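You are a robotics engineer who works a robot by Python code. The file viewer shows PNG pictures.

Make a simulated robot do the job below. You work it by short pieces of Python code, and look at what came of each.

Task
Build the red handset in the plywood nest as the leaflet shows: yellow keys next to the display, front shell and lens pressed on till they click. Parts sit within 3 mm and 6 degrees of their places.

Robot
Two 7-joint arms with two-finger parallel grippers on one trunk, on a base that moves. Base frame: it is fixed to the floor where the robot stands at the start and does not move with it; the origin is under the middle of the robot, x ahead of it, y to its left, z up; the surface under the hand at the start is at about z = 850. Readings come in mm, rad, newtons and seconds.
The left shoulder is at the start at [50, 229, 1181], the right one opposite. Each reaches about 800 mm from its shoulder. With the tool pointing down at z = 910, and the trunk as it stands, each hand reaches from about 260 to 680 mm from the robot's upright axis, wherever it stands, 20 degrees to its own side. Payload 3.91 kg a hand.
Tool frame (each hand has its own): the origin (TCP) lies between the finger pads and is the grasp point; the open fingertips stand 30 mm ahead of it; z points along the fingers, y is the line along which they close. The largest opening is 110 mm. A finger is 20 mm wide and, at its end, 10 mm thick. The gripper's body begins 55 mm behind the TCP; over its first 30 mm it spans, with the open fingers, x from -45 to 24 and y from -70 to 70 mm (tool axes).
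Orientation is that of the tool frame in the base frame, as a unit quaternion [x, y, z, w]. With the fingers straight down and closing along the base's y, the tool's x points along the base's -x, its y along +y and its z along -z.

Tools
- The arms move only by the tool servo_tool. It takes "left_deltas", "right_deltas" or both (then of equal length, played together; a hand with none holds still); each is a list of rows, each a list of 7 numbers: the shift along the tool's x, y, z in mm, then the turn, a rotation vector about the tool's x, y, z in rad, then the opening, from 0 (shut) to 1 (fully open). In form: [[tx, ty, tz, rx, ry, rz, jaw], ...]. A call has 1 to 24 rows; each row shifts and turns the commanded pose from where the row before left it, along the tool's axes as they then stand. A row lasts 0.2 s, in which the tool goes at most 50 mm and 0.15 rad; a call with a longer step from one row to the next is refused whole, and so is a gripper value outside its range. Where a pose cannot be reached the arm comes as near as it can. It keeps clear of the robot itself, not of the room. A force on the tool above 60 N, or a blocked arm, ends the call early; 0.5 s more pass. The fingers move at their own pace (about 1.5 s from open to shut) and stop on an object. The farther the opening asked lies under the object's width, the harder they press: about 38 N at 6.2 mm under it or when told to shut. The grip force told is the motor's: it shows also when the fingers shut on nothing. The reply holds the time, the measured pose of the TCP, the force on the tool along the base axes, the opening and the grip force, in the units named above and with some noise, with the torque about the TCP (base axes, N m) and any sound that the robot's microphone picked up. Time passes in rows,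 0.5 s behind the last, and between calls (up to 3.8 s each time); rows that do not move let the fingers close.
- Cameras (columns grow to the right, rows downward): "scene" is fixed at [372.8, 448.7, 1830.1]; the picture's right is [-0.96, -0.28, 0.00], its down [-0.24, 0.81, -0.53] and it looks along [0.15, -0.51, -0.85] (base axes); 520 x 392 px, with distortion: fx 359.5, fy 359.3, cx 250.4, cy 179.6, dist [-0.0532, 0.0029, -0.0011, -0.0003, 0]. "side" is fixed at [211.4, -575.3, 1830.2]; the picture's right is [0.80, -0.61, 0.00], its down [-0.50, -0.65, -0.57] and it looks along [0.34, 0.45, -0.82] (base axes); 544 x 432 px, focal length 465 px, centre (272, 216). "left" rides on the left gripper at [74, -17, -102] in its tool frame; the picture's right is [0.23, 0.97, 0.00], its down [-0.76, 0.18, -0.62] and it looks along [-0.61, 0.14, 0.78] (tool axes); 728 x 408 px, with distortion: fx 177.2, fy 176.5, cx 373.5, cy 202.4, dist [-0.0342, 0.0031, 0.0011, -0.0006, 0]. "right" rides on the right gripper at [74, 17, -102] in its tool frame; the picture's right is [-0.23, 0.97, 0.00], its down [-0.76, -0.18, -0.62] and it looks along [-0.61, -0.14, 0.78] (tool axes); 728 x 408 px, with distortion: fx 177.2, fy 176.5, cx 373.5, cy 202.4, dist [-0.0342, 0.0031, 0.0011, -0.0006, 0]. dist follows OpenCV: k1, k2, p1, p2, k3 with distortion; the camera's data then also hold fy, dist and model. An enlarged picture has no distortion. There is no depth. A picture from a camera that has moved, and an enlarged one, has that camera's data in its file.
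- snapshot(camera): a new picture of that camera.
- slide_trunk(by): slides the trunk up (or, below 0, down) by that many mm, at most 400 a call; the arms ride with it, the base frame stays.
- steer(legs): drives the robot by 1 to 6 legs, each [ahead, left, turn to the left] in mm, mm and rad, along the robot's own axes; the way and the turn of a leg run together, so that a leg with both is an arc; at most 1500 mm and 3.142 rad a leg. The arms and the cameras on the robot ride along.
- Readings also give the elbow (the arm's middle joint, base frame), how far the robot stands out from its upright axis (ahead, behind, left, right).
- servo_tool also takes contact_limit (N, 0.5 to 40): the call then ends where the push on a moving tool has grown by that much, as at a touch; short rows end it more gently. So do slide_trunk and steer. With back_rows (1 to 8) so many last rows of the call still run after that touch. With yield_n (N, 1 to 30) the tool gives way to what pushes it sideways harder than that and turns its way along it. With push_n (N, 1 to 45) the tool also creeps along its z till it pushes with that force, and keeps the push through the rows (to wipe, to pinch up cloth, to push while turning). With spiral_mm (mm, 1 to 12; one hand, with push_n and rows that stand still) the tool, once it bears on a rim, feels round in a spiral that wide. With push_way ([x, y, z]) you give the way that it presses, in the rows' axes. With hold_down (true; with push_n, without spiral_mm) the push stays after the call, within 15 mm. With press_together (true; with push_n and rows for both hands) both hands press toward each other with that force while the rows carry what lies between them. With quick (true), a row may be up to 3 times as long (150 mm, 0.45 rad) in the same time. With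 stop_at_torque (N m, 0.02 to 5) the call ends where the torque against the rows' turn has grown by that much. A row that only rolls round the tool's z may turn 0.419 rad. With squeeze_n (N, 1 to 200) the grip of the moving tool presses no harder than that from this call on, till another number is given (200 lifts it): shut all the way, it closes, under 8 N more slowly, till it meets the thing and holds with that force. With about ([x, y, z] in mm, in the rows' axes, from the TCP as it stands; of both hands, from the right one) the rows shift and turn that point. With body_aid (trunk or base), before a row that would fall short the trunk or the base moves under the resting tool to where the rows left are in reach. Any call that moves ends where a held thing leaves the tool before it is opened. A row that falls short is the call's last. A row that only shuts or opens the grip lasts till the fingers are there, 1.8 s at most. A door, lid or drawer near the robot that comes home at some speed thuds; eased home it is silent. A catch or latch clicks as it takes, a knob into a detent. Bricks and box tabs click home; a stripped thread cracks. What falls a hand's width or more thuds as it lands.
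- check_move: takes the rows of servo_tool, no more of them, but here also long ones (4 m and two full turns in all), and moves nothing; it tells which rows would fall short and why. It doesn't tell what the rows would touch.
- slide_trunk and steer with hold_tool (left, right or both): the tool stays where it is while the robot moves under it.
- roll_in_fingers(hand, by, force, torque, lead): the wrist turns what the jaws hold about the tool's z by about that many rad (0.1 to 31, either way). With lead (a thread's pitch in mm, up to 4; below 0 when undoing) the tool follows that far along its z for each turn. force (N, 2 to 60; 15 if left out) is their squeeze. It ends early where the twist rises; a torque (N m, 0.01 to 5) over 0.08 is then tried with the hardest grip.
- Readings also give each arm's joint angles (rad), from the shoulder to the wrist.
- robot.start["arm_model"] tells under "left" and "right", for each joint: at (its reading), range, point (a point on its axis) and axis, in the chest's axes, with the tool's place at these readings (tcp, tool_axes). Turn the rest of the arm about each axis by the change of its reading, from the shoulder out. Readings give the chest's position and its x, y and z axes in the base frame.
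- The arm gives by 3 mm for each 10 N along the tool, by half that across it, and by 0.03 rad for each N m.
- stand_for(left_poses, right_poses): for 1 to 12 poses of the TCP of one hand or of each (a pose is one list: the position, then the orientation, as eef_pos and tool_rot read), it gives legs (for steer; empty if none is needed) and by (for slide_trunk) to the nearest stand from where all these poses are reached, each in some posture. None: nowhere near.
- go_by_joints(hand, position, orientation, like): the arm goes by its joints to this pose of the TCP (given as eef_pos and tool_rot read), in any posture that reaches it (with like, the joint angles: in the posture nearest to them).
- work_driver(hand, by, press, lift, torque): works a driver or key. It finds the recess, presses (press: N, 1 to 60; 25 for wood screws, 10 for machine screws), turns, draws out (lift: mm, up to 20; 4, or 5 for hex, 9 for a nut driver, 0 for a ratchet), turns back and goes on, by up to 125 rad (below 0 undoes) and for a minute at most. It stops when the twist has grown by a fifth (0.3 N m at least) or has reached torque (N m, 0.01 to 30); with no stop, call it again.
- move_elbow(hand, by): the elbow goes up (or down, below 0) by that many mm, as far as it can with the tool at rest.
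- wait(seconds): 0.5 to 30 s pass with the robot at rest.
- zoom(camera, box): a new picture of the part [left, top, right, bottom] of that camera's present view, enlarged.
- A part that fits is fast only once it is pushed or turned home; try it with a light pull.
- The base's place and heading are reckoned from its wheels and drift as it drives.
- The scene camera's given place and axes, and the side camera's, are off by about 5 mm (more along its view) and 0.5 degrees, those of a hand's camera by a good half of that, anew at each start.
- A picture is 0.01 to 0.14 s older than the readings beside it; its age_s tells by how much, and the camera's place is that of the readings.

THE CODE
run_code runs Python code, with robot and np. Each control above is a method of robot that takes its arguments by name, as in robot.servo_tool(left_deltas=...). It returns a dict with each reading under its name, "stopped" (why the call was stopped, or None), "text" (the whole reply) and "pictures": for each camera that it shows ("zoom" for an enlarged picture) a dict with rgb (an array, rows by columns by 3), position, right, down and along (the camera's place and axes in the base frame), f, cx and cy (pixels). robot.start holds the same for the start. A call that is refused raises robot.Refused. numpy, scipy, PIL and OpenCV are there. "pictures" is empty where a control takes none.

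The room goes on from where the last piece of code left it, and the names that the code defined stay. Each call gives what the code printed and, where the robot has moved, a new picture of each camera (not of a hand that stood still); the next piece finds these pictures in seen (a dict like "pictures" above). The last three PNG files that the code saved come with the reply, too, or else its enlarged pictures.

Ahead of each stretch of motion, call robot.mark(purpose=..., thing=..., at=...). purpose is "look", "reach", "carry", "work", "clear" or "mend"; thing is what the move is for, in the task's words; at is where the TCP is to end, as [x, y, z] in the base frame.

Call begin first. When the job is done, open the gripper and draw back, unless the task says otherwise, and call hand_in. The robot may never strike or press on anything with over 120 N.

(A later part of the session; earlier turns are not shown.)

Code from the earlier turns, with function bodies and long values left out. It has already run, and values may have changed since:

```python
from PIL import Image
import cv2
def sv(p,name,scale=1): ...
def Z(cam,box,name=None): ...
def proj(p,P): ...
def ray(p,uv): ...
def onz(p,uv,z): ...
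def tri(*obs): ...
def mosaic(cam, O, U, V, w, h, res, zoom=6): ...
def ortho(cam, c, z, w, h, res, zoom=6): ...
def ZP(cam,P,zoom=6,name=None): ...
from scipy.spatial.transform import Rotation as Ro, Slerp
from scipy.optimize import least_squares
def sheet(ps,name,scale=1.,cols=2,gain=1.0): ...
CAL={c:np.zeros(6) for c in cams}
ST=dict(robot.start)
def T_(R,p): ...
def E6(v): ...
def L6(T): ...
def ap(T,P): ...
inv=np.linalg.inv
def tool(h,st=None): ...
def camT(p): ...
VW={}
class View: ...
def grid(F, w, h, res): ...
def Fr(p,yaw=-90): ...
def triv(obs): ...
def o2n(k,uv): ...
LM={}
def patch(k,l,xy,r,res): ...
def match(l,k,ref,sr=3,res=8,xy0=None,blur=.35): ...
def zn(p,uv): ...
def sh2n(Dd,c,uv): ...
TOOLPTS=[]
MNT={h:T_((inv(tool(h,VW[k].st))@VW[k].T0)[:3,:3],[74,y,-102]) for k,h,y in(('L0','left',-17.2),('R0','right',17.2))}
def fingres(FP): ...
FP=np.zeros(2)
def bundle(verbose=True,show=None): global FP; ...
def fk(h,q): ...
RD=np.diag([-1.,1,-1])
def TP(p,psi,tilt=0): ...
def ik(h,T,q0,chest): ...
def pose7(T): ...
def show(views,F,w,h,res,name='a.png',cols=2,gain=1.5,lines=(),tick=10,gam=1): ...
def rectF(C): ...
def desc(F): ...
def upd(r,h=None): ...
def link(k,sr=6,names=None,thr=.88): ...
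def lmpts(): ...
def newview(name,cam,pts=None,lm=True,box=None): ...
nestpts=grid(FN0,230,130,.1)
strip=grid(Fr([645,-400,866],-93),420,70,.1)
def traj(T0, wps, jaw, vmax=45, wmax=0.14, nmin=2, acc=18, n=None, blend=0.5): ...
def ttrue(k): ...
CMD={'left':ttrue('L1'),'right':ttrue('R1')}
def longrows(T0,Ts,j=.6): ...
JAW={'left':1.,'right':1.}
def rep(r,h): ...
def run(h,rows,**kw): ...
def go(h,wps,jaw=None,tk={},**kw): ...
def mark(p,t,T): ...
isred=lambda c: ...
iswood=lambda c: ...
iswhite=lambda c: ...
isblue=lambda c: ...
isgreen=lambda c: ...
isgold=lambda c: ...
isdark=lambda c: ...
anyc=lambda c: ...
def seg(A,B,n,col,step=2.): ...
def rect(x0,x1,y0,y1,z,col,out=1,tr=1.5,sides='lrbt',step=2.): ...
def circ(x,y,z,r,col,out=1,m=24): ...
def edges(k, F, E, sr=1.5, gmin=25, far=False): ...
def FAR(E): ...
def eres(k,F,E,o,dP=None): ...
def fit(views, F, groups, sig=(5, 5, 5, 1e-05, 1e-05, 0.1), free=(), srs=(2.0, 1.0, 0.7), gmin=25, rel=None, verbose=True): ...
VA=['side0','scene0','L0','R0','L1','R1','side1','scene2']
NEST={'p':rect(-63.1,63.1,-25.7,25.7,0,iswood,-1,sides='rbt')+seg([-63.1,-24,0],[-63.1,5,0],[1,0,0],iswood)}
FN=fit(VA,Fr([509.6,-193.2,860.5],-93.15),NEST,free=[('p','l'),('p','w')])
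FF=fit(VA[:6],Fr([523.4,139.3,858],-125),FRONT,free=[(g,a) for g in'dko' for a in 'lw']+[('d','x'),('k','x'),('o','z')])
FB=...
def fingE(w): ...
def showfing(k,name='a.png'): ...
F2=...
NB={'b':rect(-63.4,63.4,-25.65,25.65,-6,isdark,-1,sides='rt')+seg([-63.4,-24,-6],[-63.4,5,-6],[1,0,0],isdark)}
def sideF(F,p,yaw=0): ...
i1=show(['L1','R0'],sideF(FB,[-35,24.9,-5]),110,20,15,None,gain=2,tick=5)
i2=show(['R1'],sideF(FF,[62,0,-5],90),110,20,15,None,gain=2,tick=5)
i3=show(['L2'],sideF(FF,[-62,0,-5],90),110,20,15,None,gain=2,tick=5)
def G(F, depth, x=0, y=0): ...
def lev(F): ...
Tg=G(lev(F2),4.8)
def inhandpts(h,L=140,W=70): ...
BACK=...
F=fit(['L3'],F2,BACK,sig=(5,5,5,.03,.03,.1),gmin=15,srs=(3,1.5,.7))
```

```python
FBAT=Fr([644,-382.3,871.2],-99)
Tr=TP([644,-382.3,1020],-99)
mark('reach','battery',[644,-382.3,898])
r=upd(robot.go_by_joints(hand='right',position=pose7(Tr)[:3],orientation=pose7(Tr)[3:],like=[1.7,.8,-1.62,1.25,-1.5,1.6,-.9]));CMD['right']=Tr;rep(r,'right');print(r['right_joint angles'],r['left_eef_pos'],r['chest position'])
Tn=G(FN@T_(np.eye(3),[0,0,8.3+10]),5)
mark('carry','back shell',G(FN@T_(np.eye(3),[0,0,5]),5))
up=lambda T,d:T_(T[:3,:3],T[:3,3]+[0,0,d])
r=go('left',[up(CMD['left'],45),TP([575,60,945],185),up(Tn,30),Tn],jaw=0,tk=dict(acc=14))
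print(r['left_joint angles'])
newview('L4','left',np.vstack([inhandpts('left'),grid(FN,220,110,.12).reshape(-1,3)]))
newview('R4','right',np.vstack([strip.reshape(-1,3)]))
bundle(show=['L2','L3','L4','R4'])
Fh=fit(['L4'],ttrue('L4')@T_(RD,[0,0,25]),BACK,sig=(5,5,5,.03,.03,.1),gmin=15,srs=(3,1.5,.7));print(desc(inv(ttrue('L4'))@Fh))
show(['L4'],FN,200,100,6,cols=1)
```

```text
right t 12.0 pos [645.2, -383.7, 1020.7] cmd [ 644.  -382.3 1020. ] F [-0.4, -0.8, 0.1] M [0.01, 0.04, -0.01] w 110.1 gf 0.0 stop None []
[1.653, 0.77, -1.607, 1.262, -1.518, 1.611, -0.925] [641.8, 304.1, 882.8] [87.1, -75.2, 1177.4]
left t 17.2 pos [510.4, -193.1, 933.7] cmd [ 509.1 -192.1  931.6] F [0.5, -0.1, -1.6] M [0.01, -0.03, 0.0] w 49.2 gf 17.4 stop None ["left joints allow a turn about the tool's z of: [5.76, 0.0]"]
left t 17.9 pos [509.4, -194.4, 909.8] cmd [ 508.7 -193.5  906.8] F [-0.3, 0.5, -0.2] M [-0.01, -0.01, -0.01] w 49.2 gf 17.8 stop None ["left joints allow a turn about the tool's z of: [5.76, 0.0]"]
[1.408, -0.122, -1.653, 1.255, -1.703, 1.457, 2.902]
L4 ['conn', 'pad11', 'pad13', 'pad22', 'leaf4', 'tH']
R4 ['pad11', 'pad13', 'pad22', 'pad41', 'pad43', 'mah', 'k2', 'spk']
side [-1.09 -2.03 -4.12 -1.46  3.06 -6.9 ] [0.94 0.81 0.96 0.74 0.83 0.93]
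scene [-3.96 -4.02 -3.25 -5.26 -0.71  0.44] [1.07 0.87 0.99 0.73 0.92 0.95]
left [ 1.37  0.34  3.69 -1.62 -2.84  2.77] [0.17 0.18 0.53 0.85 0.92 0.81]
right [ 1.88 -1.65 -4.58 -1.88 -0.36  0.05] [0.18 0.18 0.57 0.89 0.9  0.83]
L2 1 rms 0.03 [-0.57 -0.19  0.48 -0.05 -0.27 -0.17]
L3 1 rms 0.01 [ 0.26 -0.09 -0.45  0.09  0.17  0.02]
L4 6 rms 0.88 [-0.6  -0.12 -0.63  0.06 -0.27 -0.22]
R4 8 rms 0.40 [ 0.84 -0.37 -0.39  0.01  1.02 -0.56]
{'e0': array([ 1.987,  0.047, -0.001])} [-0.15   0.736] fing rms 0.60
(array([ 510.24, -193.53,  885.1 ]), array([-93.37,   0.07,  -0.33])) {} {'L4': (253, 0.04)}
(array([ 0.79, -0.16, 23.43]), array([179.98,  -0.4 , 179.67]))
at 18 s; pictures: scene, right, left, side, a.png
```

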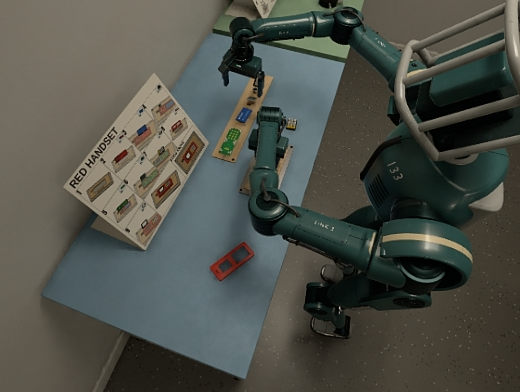

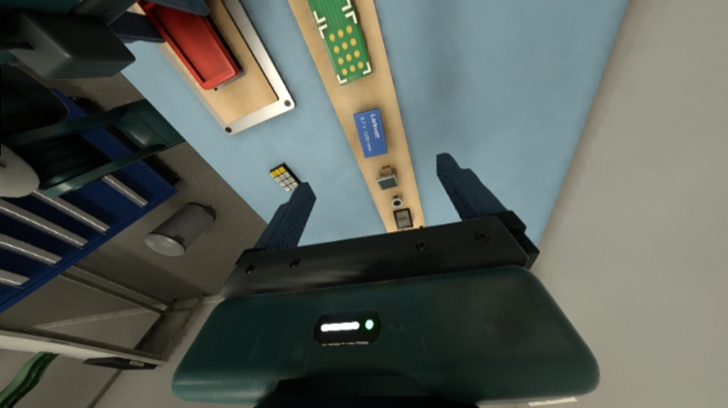

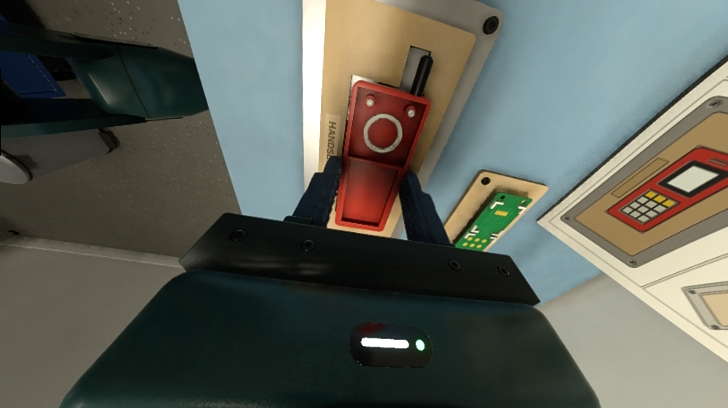

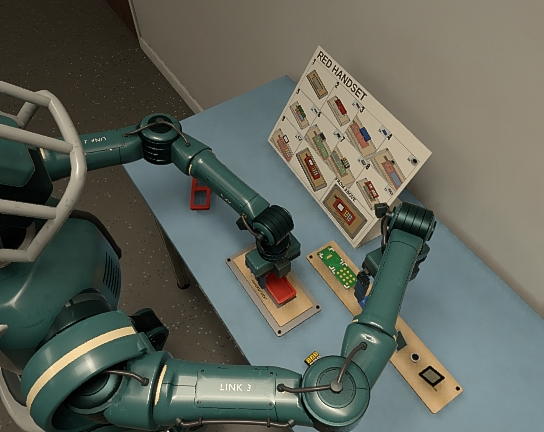

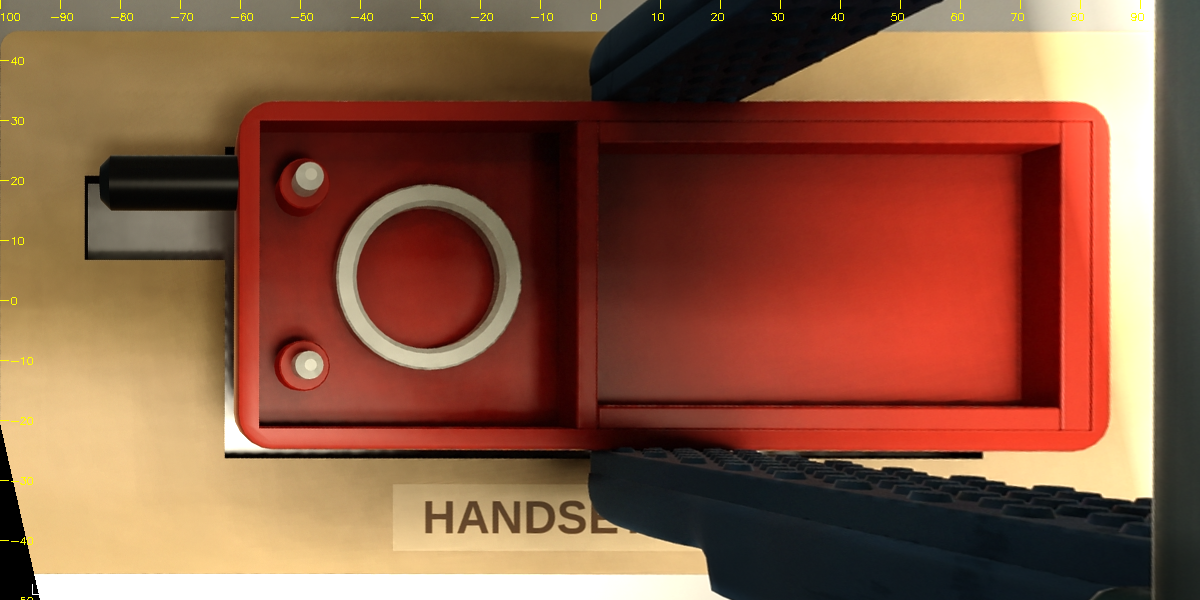

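```python
TOOLEDG=[]
def addfing(k,sgns=None):
    h=VW[k].cam;w=VW[k].st[h+'_grip_width'];Tt=ttrue(k)
    for s in (sgns or [1 if h=='left' else -1]):
        for E in (seg([-8,s*(w/2+.3+FP[1]),30],[8,s*(w/2+.3+FP[1]),30],[0,0,1],isdark,2.),seg([-10,s*(w/2+.3+FP[1]),0],[-10,s*(w/2+.3+FP[1]),28],[-1,0,0],isdark,3.5)):
            o=edges(k,Tt,E,2.,15)
            print(k,s,len(o),np.round([a[2] for a in o],2))
            for i,xy,d in o: TOOLEDG.append((h,xy,np.array([E[i][0][0],s*(w/2+.3),E[i][0][2]]),E[i][1]))
def fingres(FP):
    r=[];M={h:MNT[h]@E6(CAL[h]) for h in MNT};Mi={h:inv(M[h]) for h in M}
    for h,xy,P in TOOLPTS:
        q=ap(Mi[h],P+np.sign(P)*[FP[0],FP[1],0]);r+=list((q[:2]/q[2]-xy)/.0012)
    for h in M:
        L=[e for e in TOOLEDG if e[0]==h]
        if not L: continue
        xy=np.array([e[1] for e in L]);P=np.array([e[2] for e in L]);t=np.array([e[3] for e in L]);P=P+np.sign(P)*[FP[0],FP[1],0]
        m=np.cross(np.c_[xy,np.ones(len(L))]@M[h][:3,:3].T,t);m/=np.linalg.norm(m,axis=1,keepdims=True);r+=list(((M[h][:3,3]-P)*m).sum(1)/.2)
    return np.r_[r,FP/np.array([.4,1.])]
for k in('L0','L2','R0'): addfing(k)
newview('side4','side',nestpts,lm=False)
VW['R4'].add(pts=nestpts.reshape(-1,3))
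bundle(show=['L4','R4'])
NEST={'p':rect(-63.3,63.3,-25.65,25.65,0,iswood,-1,sides='rbt')+seg([-63.3,-24,0],[-63.3,5,0],[1,0,0],iswood),'s':rect(-86.5,-63.3,7.3,21,0,iswood,-1,sides='lbt'),'o':FAR(rect(-100.5,100.5,-45.2,45.2,0,iswood,1,tr=6,step=4))}
FN=fit(VA,lev(FN),NEST,sig=(5,5,5,.01,.01,.1),free=[(g,a) for g in'pso' for a in 'lw']+[('s','y')])
Fh=fit(['L4'],Fh,BACK,sig=(5,5,5,.03,.03,.1),gmin=15);print('in hand',desc(inv(ttrue('L4'))@Fh),'in nest',desc(inv(FN)@Fh))
Fh3=fit(['L4','side4','R4'],Fh,BACK,sig=(5,5,5,.03,.03,.1),gmin=15,free=[(g,a) for g in('o','bay','top') for a in 'lw']);print('in nest',desc(inv(FN)@Fh3))
F=fit(['L4'],FN,NEST,sig=(5,5,5,.002,.002,.1));print('by L4',desc(inv(F)@Fh))
def blank(): Image.new('RGB',(8,8)).save('z.png')
blank()
```

```text
L0 1 8 [0.21 0.19 0.2  0.21 0.19 0.2  0.19 0.18]
L0 1 8 [0.02 0.01 0.02 0.02 0.03 0.02 0.01 0.04]
L2 1 8 [0.4  0.37 0.38 0.37 0.36 0.37 0.4  0.38]
L2 1 8 [0.1  0.12 0.1  0.11 0.11 0.11 0.13 0.1 ]
R0 -1 8 [0.21 0.22 0.22 0.24 0.23 0.23 0.24 0.24]
R0 -1 8 [-0.08 -0.06 -0.06 -0.06 -0.05 -0.07 -0.06 -0.07]
side [-1.14 -2.13 -4.15 -1.54  3.07 -7.01] [0.91 0.79 0.92 0.73 0.81 0.88]
scene [-3.91 -3.92 -3.29 -5.16 -0.74  0.36] [1.05 0.83 0.97 0.71 0.91 0.9 ]
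left [ 1.46  0.35  3.65 -1.62 -2.91  2.62] [0.16 0.16 0.4  0.85 0.91 0.72]
right [ 1.85 -1.62 -4.63 -1.93 -0.38 -0.09] [0.17 0.16 0.44 0.89 0.89 0.74]
L4 6 rms 0.89 [-0.68 -0.08 -0.64  0.04 -0.27 -0.19]
R4 8 rms 0.40 [ 0.88 -0.36 -0.41 -0.01  1.07 -0.51]
{'e0': array([ 1.995,  0.027, -0.001])} [-0.136  0.707] fing rms 0.28
(array([ 508.22, -193.76,  864.31]), array([-93.31,  -0.05,   0.03])) {'p.l': 0.49, 'p.w': -0.11, 's.l': 0.5, 's.w': -0.07, 'o.l': -0.49, 'o.w': -0.26, 's.y': -0.11} {'side0': (107, 0.02), 'scene0': (141, 0.04), 'L0': (219, 0.02), 'R0': (224, 0.03), 'L1': (251, 0.04), 'R1': (251, 0.04), 'side1': (193, 0.02), 'scene2': (240, 0.04)}
(array([ 510.23, -193.54,  885.14]), array([-93.37,   0.06,  -0.22])) {} {'L4': (256, 0.04)}
in hand (array([ 0.82, -0.09, 23.42]), array([179.97,  -0.39, 179.78])) in nest (array([-0.32,  2.  , 20.84]), array([-0.06,  0.11, -0.25]))
(array([ 510.24, -193.78,  884.34]), array([-93.47,  -0.34,  -0.16])) {'o.l': 0.2, 'o.w': 0.08, 'bay.l': 0.57, 'bay.w': -0.17, 'top.l': -0.15, 'top.w': -0.2} {'L4': (256, 0.05), 'side4': (86, 0.13), 'R4': (91, 0.05)}
in nest (array([-0.08,  2.03, 20.03]), array([-0.15, -0.29, -0.19]))
(array([ 507.99, -194.1 ,  863.77]), array([-93.31,  -0.07,   0.38])) {} {'L4': (120, 0.05)}
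by L4 (array([-0.66,  2.35, 21.36]), array([-0.06,  0.13, -0.6 ]))
at 18 s; pictures: z.png
```

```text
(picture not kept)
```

```python
FN=fit(VA,lev(FN),NEST,sig=(5,5,5,.01,.01,.1),free=[(g,a) for g in'pso' for a in 'lw']+[('s','y'),('o','x'),('o','y')])
def place(h,k,Fpart,Ftarget):
    # tool pose that brings the held part (seen in view k) to Ftarget
    CMD[h]=ttrue(k);return Ftarget@inv(Fpart)@CMD[h]
def Tr_(x=0,y=0,z=0): return T_(np.eye(3),[x,y,z])
FN=lev(FN)
Fp=Fr((Fh[:3,3]+Fh3[:3,3])/2,-93.4)
r=go('left',place('left','L4',Fp,FN@Tr_(z=8.3+2.5)),tk=dict(acc=4))
newview('L5','left',np.vstack([inhandpts('left'),grid(FN,220,110,.12).reshape(-1,3)]))
newview('R5','right',nestpts,lm=False);VW['R5'].add(pts=lmpts()[:44]);link('R5')
newview('side5','side',nestpts,lm=False)
def reloc(k,models=(),srs=(2.,1.,.7),sp=1.5,sa=.0015,gmin=20):
    # refine only this view's pose on the fixed landmarks and edge models
    v=VW[k];ls=[l for l in LM.values() if k in l['obs']];X=np.array([l['X'] for l in ls]);xy=np.array([l['obs'][k] for l in ls])
    for sr in srs:
        O=[]
        for F,g in models:
            E=[e for gg in g.values() for e in gg];o=edges(k,F,E,sr,gmin)
            if len(o)>2:O.append((F,E,o))
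        def f(d):
            v.d=d;r=[eres(k,F,E,o)/(.25*sr) for F,E,o in O]
            if ls:r.append(((v.n(X)-xy)/(.001*sr)).ravel())
            r=np.concatenate(r);return np.r_[np.sign(r)*np.sqrt(4*np.log1p(r*r/4)),d/([sp]*3+[sa]*3)]
        s=least_squares(f,v.d.copy(),x_scale=[1,1,1,.005,.005,.005]);v.d=s.x
    print('reloc',k,(v.d*[1,1,1,1e3,1e3,1e3]).round(2),[(len(o),round(float(np.median(abs(eres(k,F,E,o)))),2)) for F,E,o in O],len(ls),np.median(abs(v.n(X)-xy)).round(5) if ls else '','tool',desc(ttrue(k)))
blank()
```

```text
(array([ 508.22, -193.77,  864.3 ]), array([-93.32,  -0.07,   0.03])) {'p.l': 0.49, 'p.w': -0.11, 's.l': 0.47, 's.w': -0.07, 'o.l': -0.48, 'o.w': -0.13, 's.y': -0.11, 'o.x': -0.05, 'o.y': -0.13} {'side0': (107, 0.02), 'scene0': (141, 0.04), 'L0': (219, 0.02), 'R0': (224, 0.04), 'L1': (251, 0.04), 'R1': (251, 0.03), 'side1': (193, 0.02), 'scene2': (240, 0.04)}
left t 18.7 pos [507.8, -194.3, 898.9] cmd [ 508.3 -194.3  898.9] F [0.2, 0.1, -0.6] M [0.0, -0.02, 0.02] w 49.2 gf 17.5 stop None ["left joints allow a turn about the tool's z of: [5.934, 0.0]"]
L5 ['conn', 'pad11', 'pad13', 'tH']
R5 ['pad11', 'pad13', 'pad22', 'pad41', 'pad43', 'mah', 'k2']
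at 19 s; pictures: scene, left, side, z.png
```

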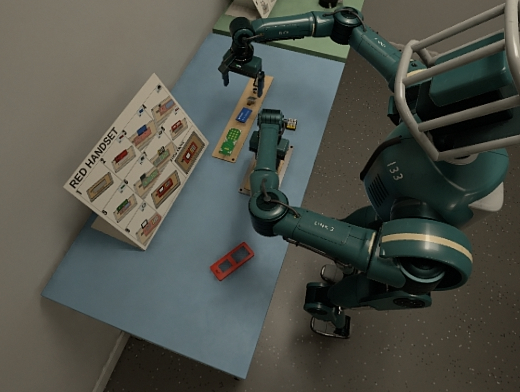

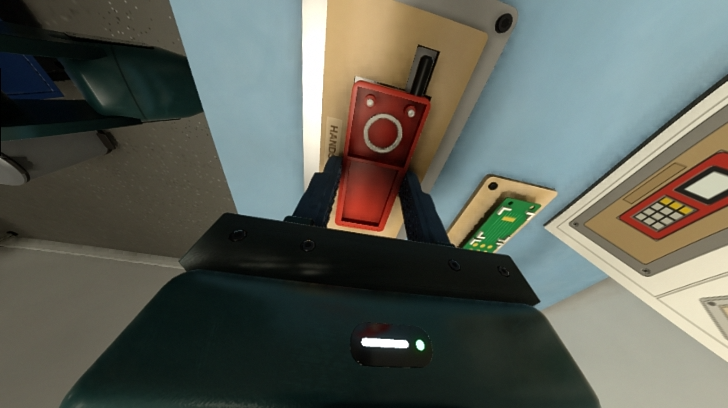

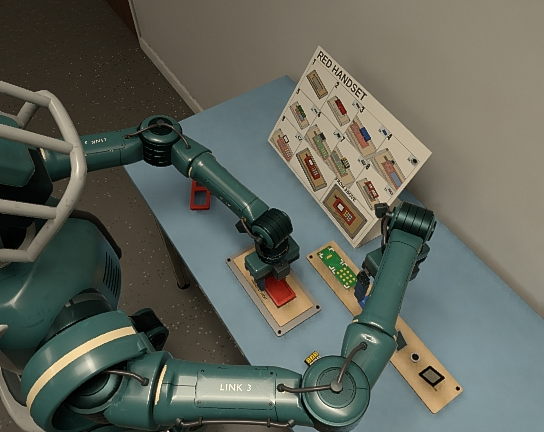

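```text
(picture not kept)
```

```python
NEST={'p':rect(-62.8,62.8,-25.76,25.76,0,iswood,-1,sides='rbt')+seg([-62.8,-24,0],[-62.8,5,0],[1,0,0],iswood),'s':rect(-86.03,-63.3,7.12,20.96,0,iswood,-1,sides='lbt'),'o':FAR(rect(-100.05,99.95,-45.2,44.95,0,iswood,1,tr=6,step=4))}
FRONT={'d':rect(-42.06,-8.14,-12.95,12.95,0,isred,-1),'k':rect(4.22,51.6,-16.66,16.66,0,isred,-1),'o':FAR(rect(-61.8,61.8,-24.78,24.78,-.3,isred,1,tr=6))}
BACK={'o':FAR(rect(-61.8,61.8,-24.78,24.78,0,isred,1,tr=6)),'bay':rect(-10.94,54.74,-18.8,18.8,0,isred,-1),'top':rect(-59,-13.75,-22,22,0,isred,-1),'ro':FAR(circ(-34.1,0,-2.8,13.5,iswhite))}
bundle(False)
FN=fit(VA,FN,NEST,sig=(5,5,5,.01,.01,.1),free=[(g,a) for g in'pso' for a in 'lw'])
FB=fit(VA[:5]+['L2'],FB,BACK,sig=(5,5,5,.01,.01,.1),free=[(g,a) for g in('bay','top') for a in 'lwxz']+[('ro',a) for a in 'nxz'],gmin=15)
reloc('L5',[(FN,NEST)]);reloc('R5',[(FN,NEST)])
Fh=fit(['L5'],FN@Tr_(z=11),BACK,sig=(5,5,5,.03,.03,.1),gmin=15);print('in hand',desc(inv(ttrue('L5'))@Fh),'in nest',desc(inv(FN)@Fh))
Fh3=fit(['L5','side5','R5'],Fh,BACK,sig=(5,5,5,.03,.03,.1),gmin=15);print('in nest',desc(inv(FN)@Fh3))
show(['L5','R5'],FN,180,80,5,gain=1.8)
```

```text
(array([ 507.83, -193.75,  864.29]), array([-93.35,  -0.07,   0.01])) {'p.l': 0.0, 'p.w': 0.01, 's.l': 0.01, 's.w': -0.0, 'o.l': 0.0, 'o.w': -0.01} {'side0': (107, 0.02), 'scene0': (142, 0.04), 'L0': (218, 0.02), 'R0': (223, 0.04), 'L1': (249, 0.04), 'R1': (249, 0.03), 'side1': (190, 0.02), 'scene2': (238, 0.04)}
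(array([642.91, 304.67, 859.09]), array([100.65,   0.13,   0.39])) {'bay.l': -0.01, 'bay.w': -0.07, 'bay.x': 0.22, 'bay.z': -0.03, 'top.l': 0.0, 'top.w': -0.09, 'top.x': -0.0, 'top.z': 0.14, 'ro.n': -0.13, 'ro.x': 0.07, 'ro.z': 0.47} {'side0': (263, 0.06), 'scene0': (264, 0.11), 'L0': (106, 0.07), 'R0': (236, 0.05), 'L1': (217, 0.06), 'L2': (320, 0.21)}
reloc L5 [ 0.89  0.87 -0.05  1.2   1.2  -0.95] [(112, 0.14)] 4 0.00107 tool (array([ 507.26, -194.64,  899.28]), array([  86.6 ,    0.32, -179.95]))
reloc R5 [ 0.84 -0.77 -0.14 -1.46 -0.02 -1.41] [(64, 0.04)] 7 0.00024 tool (array([ 644.94, -382.35, 1020.24]), array([  81.13,    0.04, -179.79]))
(array([ 507.17, -193.99,  875.5 ]), array([-93.36,  -0.19,   0.06])) {} {'L5': (246, 0.06)}
in hand (array([ 0.77, -0.11, 23.78]), array([ 179.97,   -0.13, -179.89])) in nest (array([ 0.29, -0.64, 11.2 ]), array([-0.02, -0.12,  0.05]))
(array([ 507.27, -194.07,  875.4 ]), array([-93.36,  -0.27,  -0.43])) {} {'L5': (246, 0.08), 'side5': (81, 0.13), 'R5': (101, 0.06)}
in nest (array([ 0.36, -0.54, 11.11]), array([-0.01, -0.2 , -0.44]))
at 19 s; pictures: a.png
```

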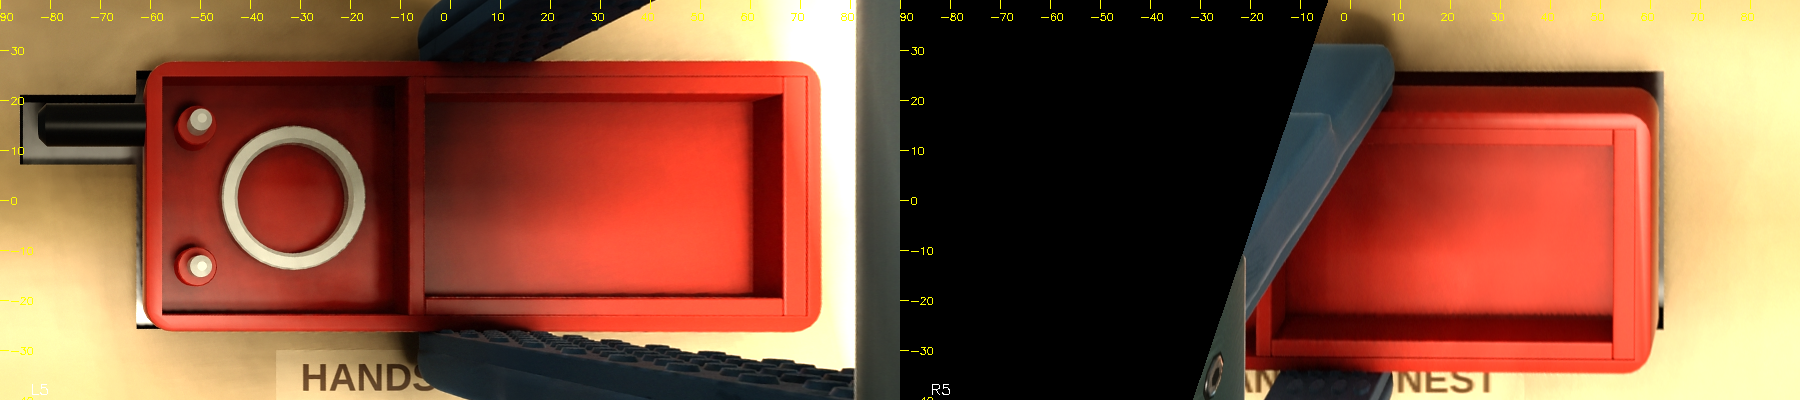

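```python
Tt=place('left','L5',Fr(Fh[:3,3],-93.36),lev(FN)@Tr_(z=9.7))
rows=[list(map(float,L6(inv(CMD['left'])@Tt)))+[0]]+[[0,0,d,0,0,0,0] for d in (1.5,1,.7,.5,.5,.5,.5)]
r=run('left',rows,contact_limit=3)
newview('L6','left',np.vstack([inhandpts('left'),grid(FN,220,110,.12).reshape(-1,3)]));reloc('L6',[(FN,NEST)])
Fh=fit(['L6'],FN@Tr_(z=6),BACK,sig=(5,5,5,.03,.03,.1),gmin=15);print('in hand',desc(inv(ttrue('L6'))@Fh),'in nest',desc(inv(FN)@Fh));blank()
```

```text
left t 20.6 pos [508.4, -195.6, 894.4] cmd [ 508.4 -195.6  894.4] F [0.8, 0.2, -0.3] M [-0.01, 0.02, -0.03] w 49.2 gf 18.0 stop stopped in row 7 (left hand): the force on the tool changed by as much as was asked; the commanded pose now lies on the row's line, as far along as the tool got ["left joints allow a turn about the tool's z of: [5.76, 0.0]", "stopped in row 7 (left hand): the force on the tool changed by as much as was asked; the commanded pose now lies on the row's line, as far along as the tool got"]
L6 ['conn', 'pad11', 'tH']
reloc L6 [-0.28  0.37 -0.68 -1.05 -0.76 -0.52] [(131, 0.06)] 3 0.00057 tool (array([ 507.8 , -194.32,  894.37]), array([  86.88,    0.11, -179.87]))
(array([ 507.7 , -193.6 ,  870.47]), array([-93.13,  -0.09,   0.05])) {} {'L6': (254, 0.07)}
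in hand (array([ 0.76, -0.09, 23.89]), array([-179.99,   -0.02, -179.82])) in nest (array([-0.14, -0.14,  6.18]), array([ 0.22, -0.02,  0.04]))
at 21 s; pictures: scene, left, side, z.png
```

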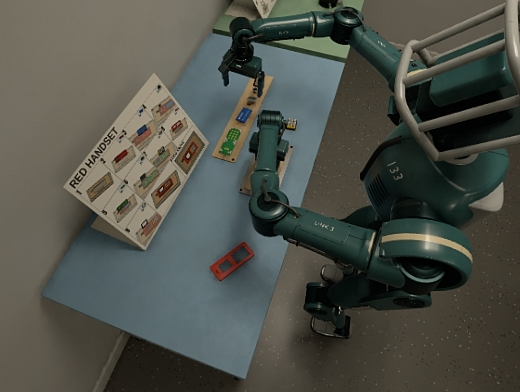

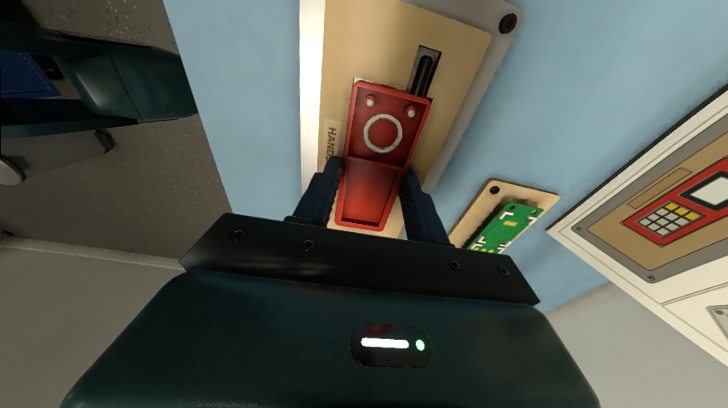

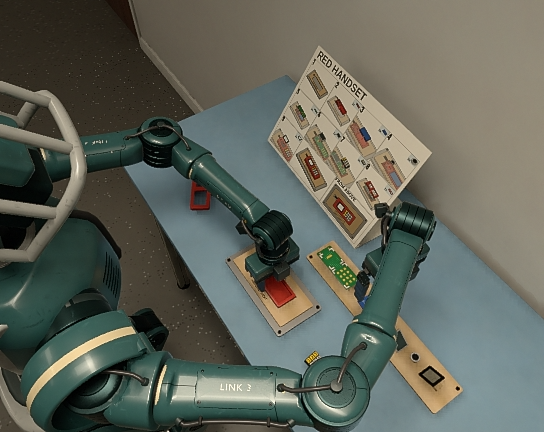

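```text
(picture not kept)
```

```python
VB=['side0','scene0','L0','R0','L1','R1','R4']
BAT={'o':FAR(rect(-31.7,31.7,-17.7,17.7,0,isblue,1,tr=3))}
FBAT=fit(VB,Fr([643,-382.3,872],-99),BAT,free=[('o','l'),('o','w')]);print(LM['lark']['X'],LM['mah']['X'])
FF=fit(VA[:6],FF,FRONT)
def go2(wl,jl,wr,jr,tk={},**kw):
    n=max(len(traj(CMD['left'],wl,jl,**tk)),len(traj(CMD['right'],wr,jr,**tk)))
    A={'left':traj(CMD['left'],wl,jl,n=n,**tk),'right':traj(CMD['right'],wr,jr,n=n,**tk)}
    r=upd(robot.servo_tool(left_deltas=A['left'],right_deltas=A['right'],**kw))
    for h in A:
        for row in A[h]: CMD[h]=CMD[h]@E6(row[:6])
        JAW[h]=A[h][-1][6];rep(r,h)
    return r
CMD['left']=ttrue('L6');CMD['right']=ttrue('R5')
Tpark=G(FF,-45)
mark('clear','back shell',Tpark)
r=run('left',[[0,0,0,0,0,0,.54]])
r=go2([up(CMD['left'],55),Tpark],.58,[G(FBAT,-15)],.43)
newview('R7','right',np.vstack([grid(FBAT,90,60,.15).reshape(-1,3),nestpts.reshape(-1,3),strip.reshape(-1,3)]))
newview('side7','side',nestpts,lm=False);newview('scene7','scene',nestpts,lm=False)
reloc('R7',[(FN,NEST),(FBAT,BAT)])
FBk=fit(['side7','scene7'],FN@Tr_(z=3),BACK,sig=(5,5,5,.03,.03,.1),gmin=15);print('in nest',desc(inv(FN)@FBk))
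show(['side7','scene7'],FN@Tr_(z=3),180,80,5)
```

```text
(array([ 643.11, -382.55,  871.49]), array([-99.36,  -0.  ,  -0.  ])) {'o.l': 0.23, 'o.w': 0.2} {'side0': (42, 0.02), 'scene0': (29, 0.03), 'L0': (37, 0.03), 'R0': (20, 0.08), 'L1': (42, 0.04), 'R1': (40, 0.11), 'R4': (42, 0.01)}
[ 652.255 -373.461  872.227] [ 633.828 -396.033  872.243]
(array([522.53, 137.36, 860.55]), array([-125.25,   -0.  ,   -0.  ])) {} {'side0': (199, 0.09), 'scene0': (199, 0.03), 'L0': (199, 0.03), 'R0': (199, 0.05), 'L1': (199, 0.04), 'R1': (193, 0.04)}
left t 21.3 pos [509.0, -193.8, 894.0] cmd [ 507.8 -194.3  894.4] F [0.3, 0.3, -0.6] M [0.0, -0.02, 0.0] w 59.0 gf 0.1 stop None ["left joints allow a turn about the tool's z of: [5.76, 0.0]"]
left t 23.9 pos [524.2, 137.1, 938.0] cmd [522.5 137.4 935.5] F [0.4, 0.4, 0.1] M [-0.01, 0.03, -0.01] w 64.2 gf 0.0 stop None ["left joints allow a turn about the tool's z of: [4.887, -1.047]", "right joints allow a turn about the tool's z of: [3.84, -2.094]"]
right t 23.9 pos [641.8, -384.1, 916.3] cmd [ 643.1 -382.6  916.5] F [-0.8, -0.2, 0.2] M [0.0, 0.0, 0.03] w 47.3 gf 0.0 stop None ["left joints allow a turn about the tool's z of: [4.887, -1.047]", "right joints allow a turn about the tool's z of: [3.84, -2.094]"]
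R7 ['pad13', 'pad22', 'pad41', 'pad43', 'mah', 'k2', 'nest', 'tT']
reloc R7 [ 0.7  -1.84 -0.12 -1.55 -0.31 -1.58] [(72, 0.04), (41, 0.06)] 8 0.00046 tool (array([ 642.24, -382.73,  916.68]), array([  80.67,    0.12, -179.72]))
(array([ 507.57, -193.79,  867.08]), array([-93.12,   0.22,   0.35])) {} {'side7': (263, 0.07), 'scene7': (264, 0.08)}
in nest (array([ 0.06, -0.26,  2.78]), array([0.22, 0.29, 0.34]))
at 24 s; pictures: scene, right, left, side, a.png
```

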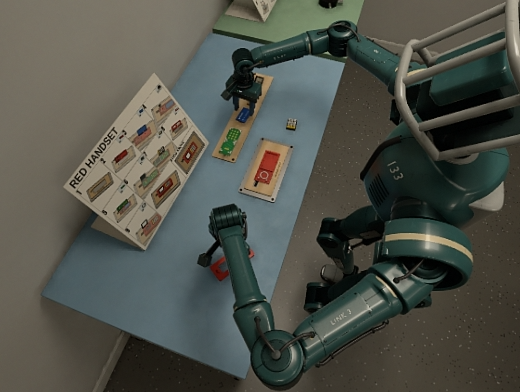

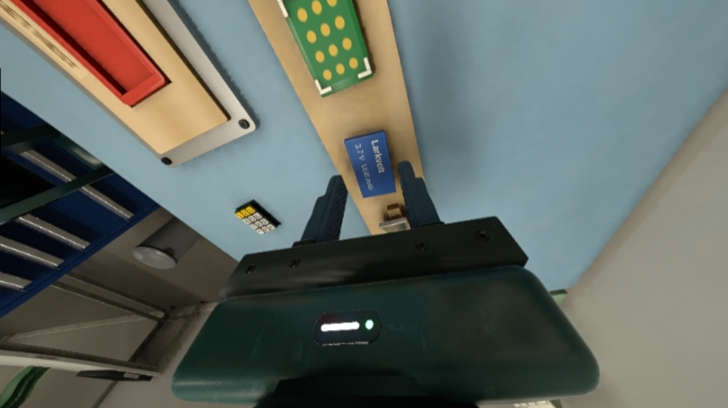

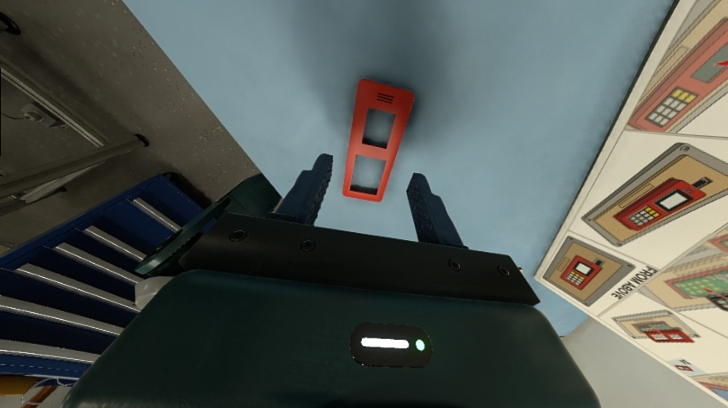

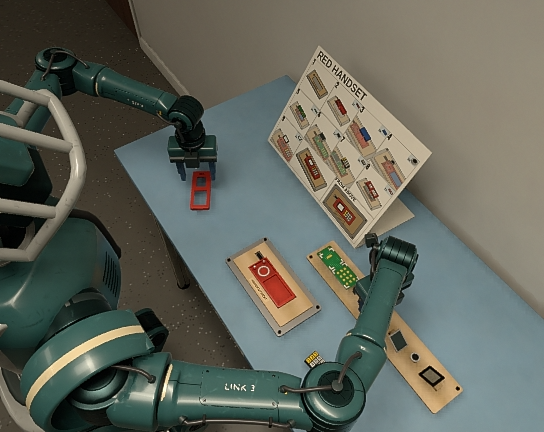

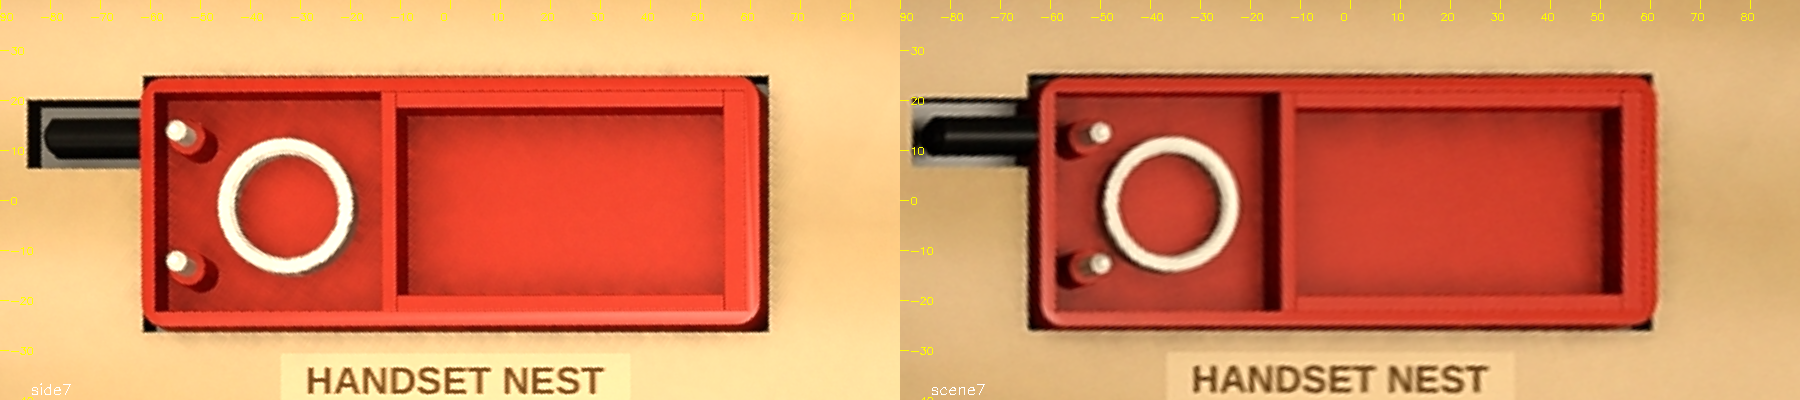

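```python
VW['R7'].add(pts=ap(ttrue('R7'),[[x,y,z] for x in(-10,10) for y in(-24,24) for z in (30,15,0)]))
addfing('R7')
newview('L7','left',grid(FF,150,70,.2).reshape(-1,3))
bundle(show=['R4','R5','R7','L7'])
FN=fit(VA,FN,NEST,sig=(5,5,5,.01,.01,.1))
zb=(LM['lark']['X'][2]+LM['mah']['X'][2])/2
BAT={'o':FAR(rect(-31.8,31.8,-17.8,17.8,-.3,isblue,1,tr=3))}
FBAT=fit(VB+['R7'],Fr([*FBAT[:2,3],zb],-99.3),BAT,sig=(5,5,1e-5,1e-5,1e-5,.1),free=[('o','l'),('o','w'),('o','z')])
print(desc(inv(ttrue('R7'))@FBAT))
i1=show(['R7'],FBAT,90,50,10,None,gain=1.8);i2=show(['L1','R0'],sideF(FBAT,[0,-17.8,-5]),90,25,10,None,gain=2,tick=5)
sheet(i1+[np.vstack(i2)],'a.png')
```

```text
R7 -1 8 [0.52 0.63 0.57 0.51 0.56 0.53 0.53 0.56]
R7 -1 8 [0.15 0.23 0.14 0.16 0.63 0.15 0.3  0.14]
L7 ['grille', 'leaf4', 'leaf5']
side [-0.86 -1.83 -3.72 -1.4   2.82 -6.86] [0.78 0.65 0.79 0.53 0.69 0.82]
scene [-3.85 -4.16 -2.83 -5.5  -0.79  0.34] [0.96 0.73 0.83 0.56 0.79 0.83]
left [ 1.38  0.31  3.8  -1.57 -2.63  3.06] [0.13 0.12 0.28 0.65 0.77 0.64]
right [ 1.73 -1.69 -4.35 -2.07  0.01 -0.07] [0.13 0.14 0.29 0.71 0.7  0.63]
R4 8 rms 0.37 [ 0.53 -0.22 -0.1   0.04  0.6  -0.35]
R5 7 rms 0.24 [ 0.56 -0.22 -0.21 -0.05  0.53 -0.52]
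R7 8 rms 0.20 [ 0.54 -1.36 -0.26 -0.15  0.46 -0.07]
L7 3 rms 0.08 [ 0.19 -0.84 -0.19  0.43 -0.16  0.12]
{'e0': array([ 1.549, -0.036, -0.001])} [-0.151  0.615] fing rms 0.32
(array([ 507.71, -193.99,  864.05]), array([-93.34,  -0.06,  -0.03])) {} {'side0': (107, 0.02), 'scene0': (142, 0.04), 'L0': (218, 0.02), 'R0': (223, 0.04), 'L1': (249, 0.03), 'R1': (249, 0.03), 'side1': (190, 0.02), 'scene2': (238, 0.04)}
(array([ 643.01, -382.75,  871.95]), array([-99.35,  -0.  ,  -0.  ])) {'o.l': 0.13, 'o.w': 0.09, 'o.z': -0.45} {'side0': (42, 0.02), 'scene0': (30, 0.03), 'L0': (37, 0.02), 'R0': (19, 0.08), 'L1': (42, 0.04), 'R1': (39, 0.11), 'R4': (42, 0.02), 'R7': (40, 0.02)}
(array([ 0.29,  0.99, 45.04]), array([ 179.98,   -0.06, -179.83]))
at 24 s; pictures: a.png
```

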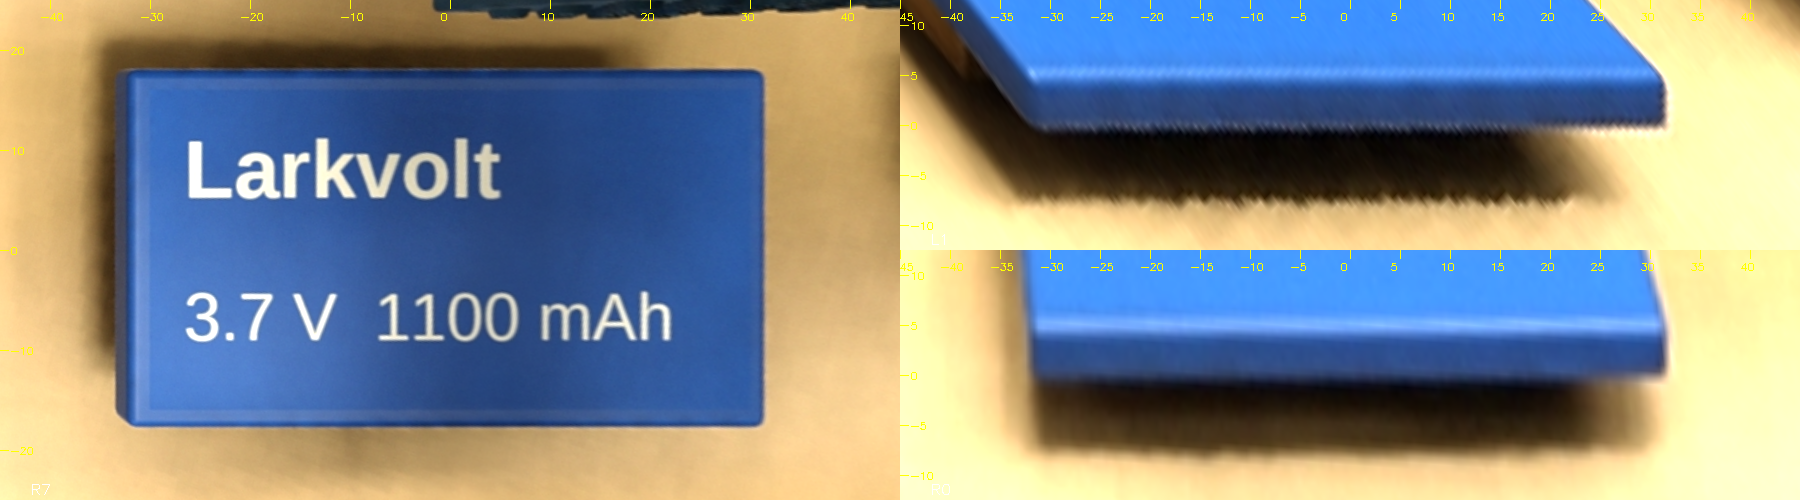

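```python
BAT={'o':FAR(rect(-31.9,31.9,-17.9,17.9,-.7,isblue,1,tr=3))}
def texobs(k,F,ref,Fref,pts,sr=2.5,thr=.85):
    out=[]
    for p in pts:
        P=np.array(p[:3],float);r=p[3];res=8
        A=(VW[ref].at(grid(Fref@Tr_(*P),2*r,2*r,res))@[.7,.3,0]).astype(np.float32);B=(VW[k].at(grid(F@Tr_(*P),2*(r+sr),2*(r+sr),res))@[.7,.3,0]).astype(np.float32)
        if B.min()==0 or A.min()==0: continue
        C=cv2.matchTemplate(cv2.GaussianBlur(B,(0,0),2.5),cv2.GaussianBlur(A,(0,0),2.5),cv2.TM_CCOEFF_NORMED);j,i=np.unravel_index(np.argmax(C),C.shape)
        if not(0<i<C.shape[1]-1 and 0<j<C.shape[0]-1) or C[j,i]<thr: continue
        di=.5*(C[j,i-1]-C[j,i+1])/(C[j,i-1]-2*C[j,i]+C[j,i+1]);dj=.5*(C[j-1,i]-C[j+1,i])/(C[j-1,i]-2*C[j,i]+C[j+1,i])
        out.append((P,VW[k].n(ap(F,P+[(i+di-(C.shape[1]-1)/2)/res,-(j+dj-(C.shape[0]-1)/2)/res,0]))))
    return out
def fit2(views,F,groups,tex=None,sig=(5,5,5,.03,.03,.1),srs=(2.5,1.2,.7),gmin=20):
    E=[e for g in groups.values() for e in g];x=np.zeros(6);sig=np.array(sig,float)
    for sr in srs:
        Fc=F@E6(x);O={k:edges(k,Fc,E,sr,gmin) if E else [] for k in views};O={k:o for k,o in O.items() if len(o)>2}
        TX={k:texobs(k,Fc,*tex,sr=2.5) for k in views} if tex else {};TX={k:o for k,o in TX.items() if o}
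        tr=lambda k,o,Fx:((VW[k].n(ap(Fx,[a[0] for a in o]))-np.array([a[1] for a in o]))*ap(inv(VW[k].T()),Fx[:3,3])[2]).ravel()
        def f(x):
            Fx=F@E6(x);r=np.concatenate([np.zeros(0)]+[eres(k,Fx,E,o) for k,o in O.items()])/(.15*sr);t=np.concatenate([np.zeros(0)]+[tr(k,o,Fx) for k,o in TX.items()])/(.3*sr)
            return np.r_[np.sign(r)*np.sqrt(np.log1p(r*r)),5*np.sign(t)*np.sqrt(np.log1p(t*t)),x/sig]
        x=least_squares(f,x,x_scale=[1,1,1,.01,.01,.01]).x
    Fn=F@E6(x);print('fit',desc(Fn),{k:(len(o),round(float(np.median(abs(eres(k,Fn,E,o)))),2)) for k,o in O.items()},{k:(len(o),round(float(np.median(abs(tr(k,o,Fn)))),2)) for k,o in TX.items()});return Fn
BTEX=('R7',FBAT.copy(),[(x,8,0,4.5) for x in(-23,-15,-7,1)]+[(x,-6.5,0,4) for x in(-23,-14,-4,4,12,19)])
FBk=fit(['side7','scene7'],FBk,BACK,gmin=15);FBk=lev(FBk);FN=lev(FN)
CMD['right']=ttrue('R7');Tg=G(FBAT,3.2);mark('reach','battery',Tg)
go('right',Tg,tk=dict(acc=6))
run('right',[[0,0,0,0,0,0,0]],squeeze_n=14)
for n in('lark','mah'):LM[n]['gone']=1
newview('R8','right',inhandpts('right',80,50),lm=False)
F=fit2(['R8'],ttrue('R8')@T_(RD,[0,0,26.8]),BAT,BTEX);Hb=inv(ttrue('R8'))@F;print('in hand',desc(Hb))
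if 34<ST['right_grip_width']<36.5 and 25.3<Hb[2,3]<27.8:
    FT=FBk@Tr_(22.05,0,0);Tn=G(FT@Tr_(z=5.6+6),3.2);mark('carry','battery',G(FT@Tr_(z=3.2),3.2))
    go('right',[up(CMD['right'],30),up(Tn,24),Tn],tk=dict(acc=10))
    newview('R9','right',np.vstack([inhandpts('right'),grid(FN,220,110,.12).reshape(-1,3)]));reloc('R9',[(FN,NEST),(FBk,BACK)])
    Fh=fit2(['R9'],ttrue('R9')@Hb,BAT,BTEX);print('in hand',desc(inv(ttrue('R9'))@Fh),'to target',desc(inv(FT)@Fh))
    newview('scene9','scene',nestpts,lm=False);F=fit2(['R9','scene9'],Fh,BAT,BTEX);print('to target',desc(inv(FT)@F))
blank()
```

```text
(array([ 507.44, -194.03,  866.84]), array([-93.12,   0.22,   0.35])) {} {'side7': (263, 0.08), 'scene7': (264, 0.08)}
right t 24.9 pos [643.7, -381.9, 899.4] cmd [ 643.  -382.8  898.7] F [-1.1, 1.5, 0.4] M [-0.02, 0.0, 0.01] w 47.3 gf 0.0 stop None ["right joints allow a turn about the tool's z of: [3.84, -1.92]"]
right t 26.6 pos [643.7, -381.9, 899.2] cmd [ 643.  -382.8  898.7] F [0.0, 0.8, -0.3] M [0.01, 0.0, 0.0] w 34.9 gf 11.2 stop None ["right joints allow a turn about the tool's z of: [3.84, -1.92]"]
fit (array([ 643.37, -383.12,  871.56]), array([-99.38,  -0.03,   0.18])) {'R8': (29, 0.01)} {'R8': (10, 0.01)}
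in hand (array([-0.94, -0.09, 27.32]), array([179.95,   0.23, 179.99]))
right t 29.1 pos [507.5, -216.8, 904.2] cmd [ 506.2 -216.   905.2] F [0.2, 0.4, -0.8] M [-0.01, -0.02, -0.05] w 34.9 gf 11.6 stop None ["right joints allow a turn about the tool's z of: [3.316, -2.618]"]
R9 ['conn', 'pad11', 'pad13', 'pad22', 'pad41', 'pad43', 'hand', 'tH', 'tS']
reloc R9 [-0.29 -0.65  0.27 -1.95  0.97  1.53] [(188, 0.1), (214, 0.09)] 9 0.00032 tool (array([ 507.3 , -216.56,  904.66]), array([ 86.69,  -0.19, 179.72]))
fit (array([ 507.31, -217.36,  877.4 ]), array([-93.28,   0.02,   0.24])) {'R9': (26, 0.01)} {'R9': (10, 0.01)}
in hand (array([-0.89, -0.08, 27.25]), array([179.97,   0.17, 179.96])) to target (array([ 1.26,  1.13, 10.56]), array([-0.16,  0.02,  0.24]))
fit (array([ 507.34, -217.28,  877.45]), array([-93.32,  -0.01,   0.16])) {'R9': (26, 0.02)} {'R9': (10, 0.03), 'scene9': (10, 0.05)}
to target (array([ 1.17,  1.16, 10.62]), array([-0.2 , -0.01,  0.16]))
at 29 s; pictures: scene, right, side, z.png
```

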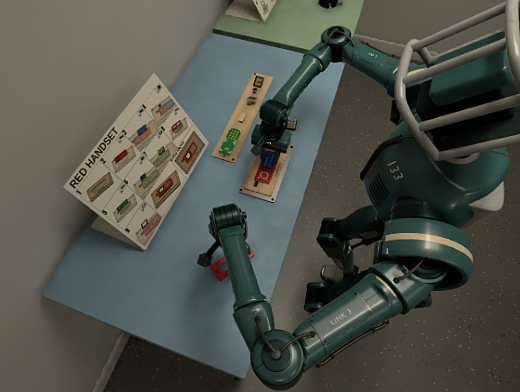

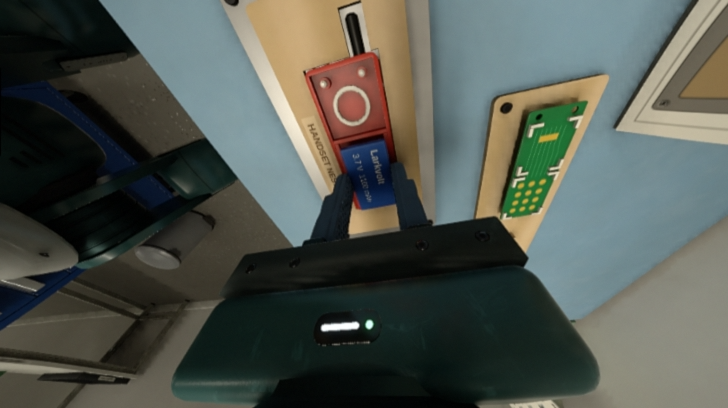

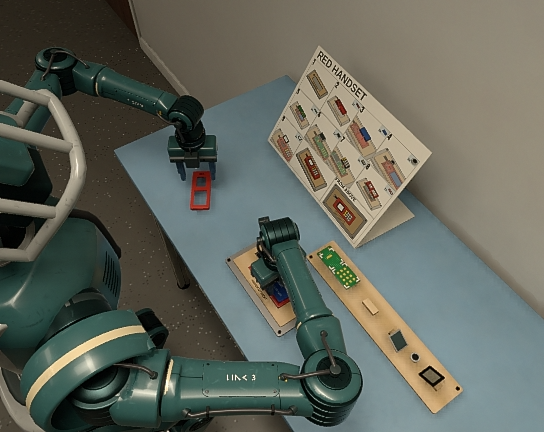

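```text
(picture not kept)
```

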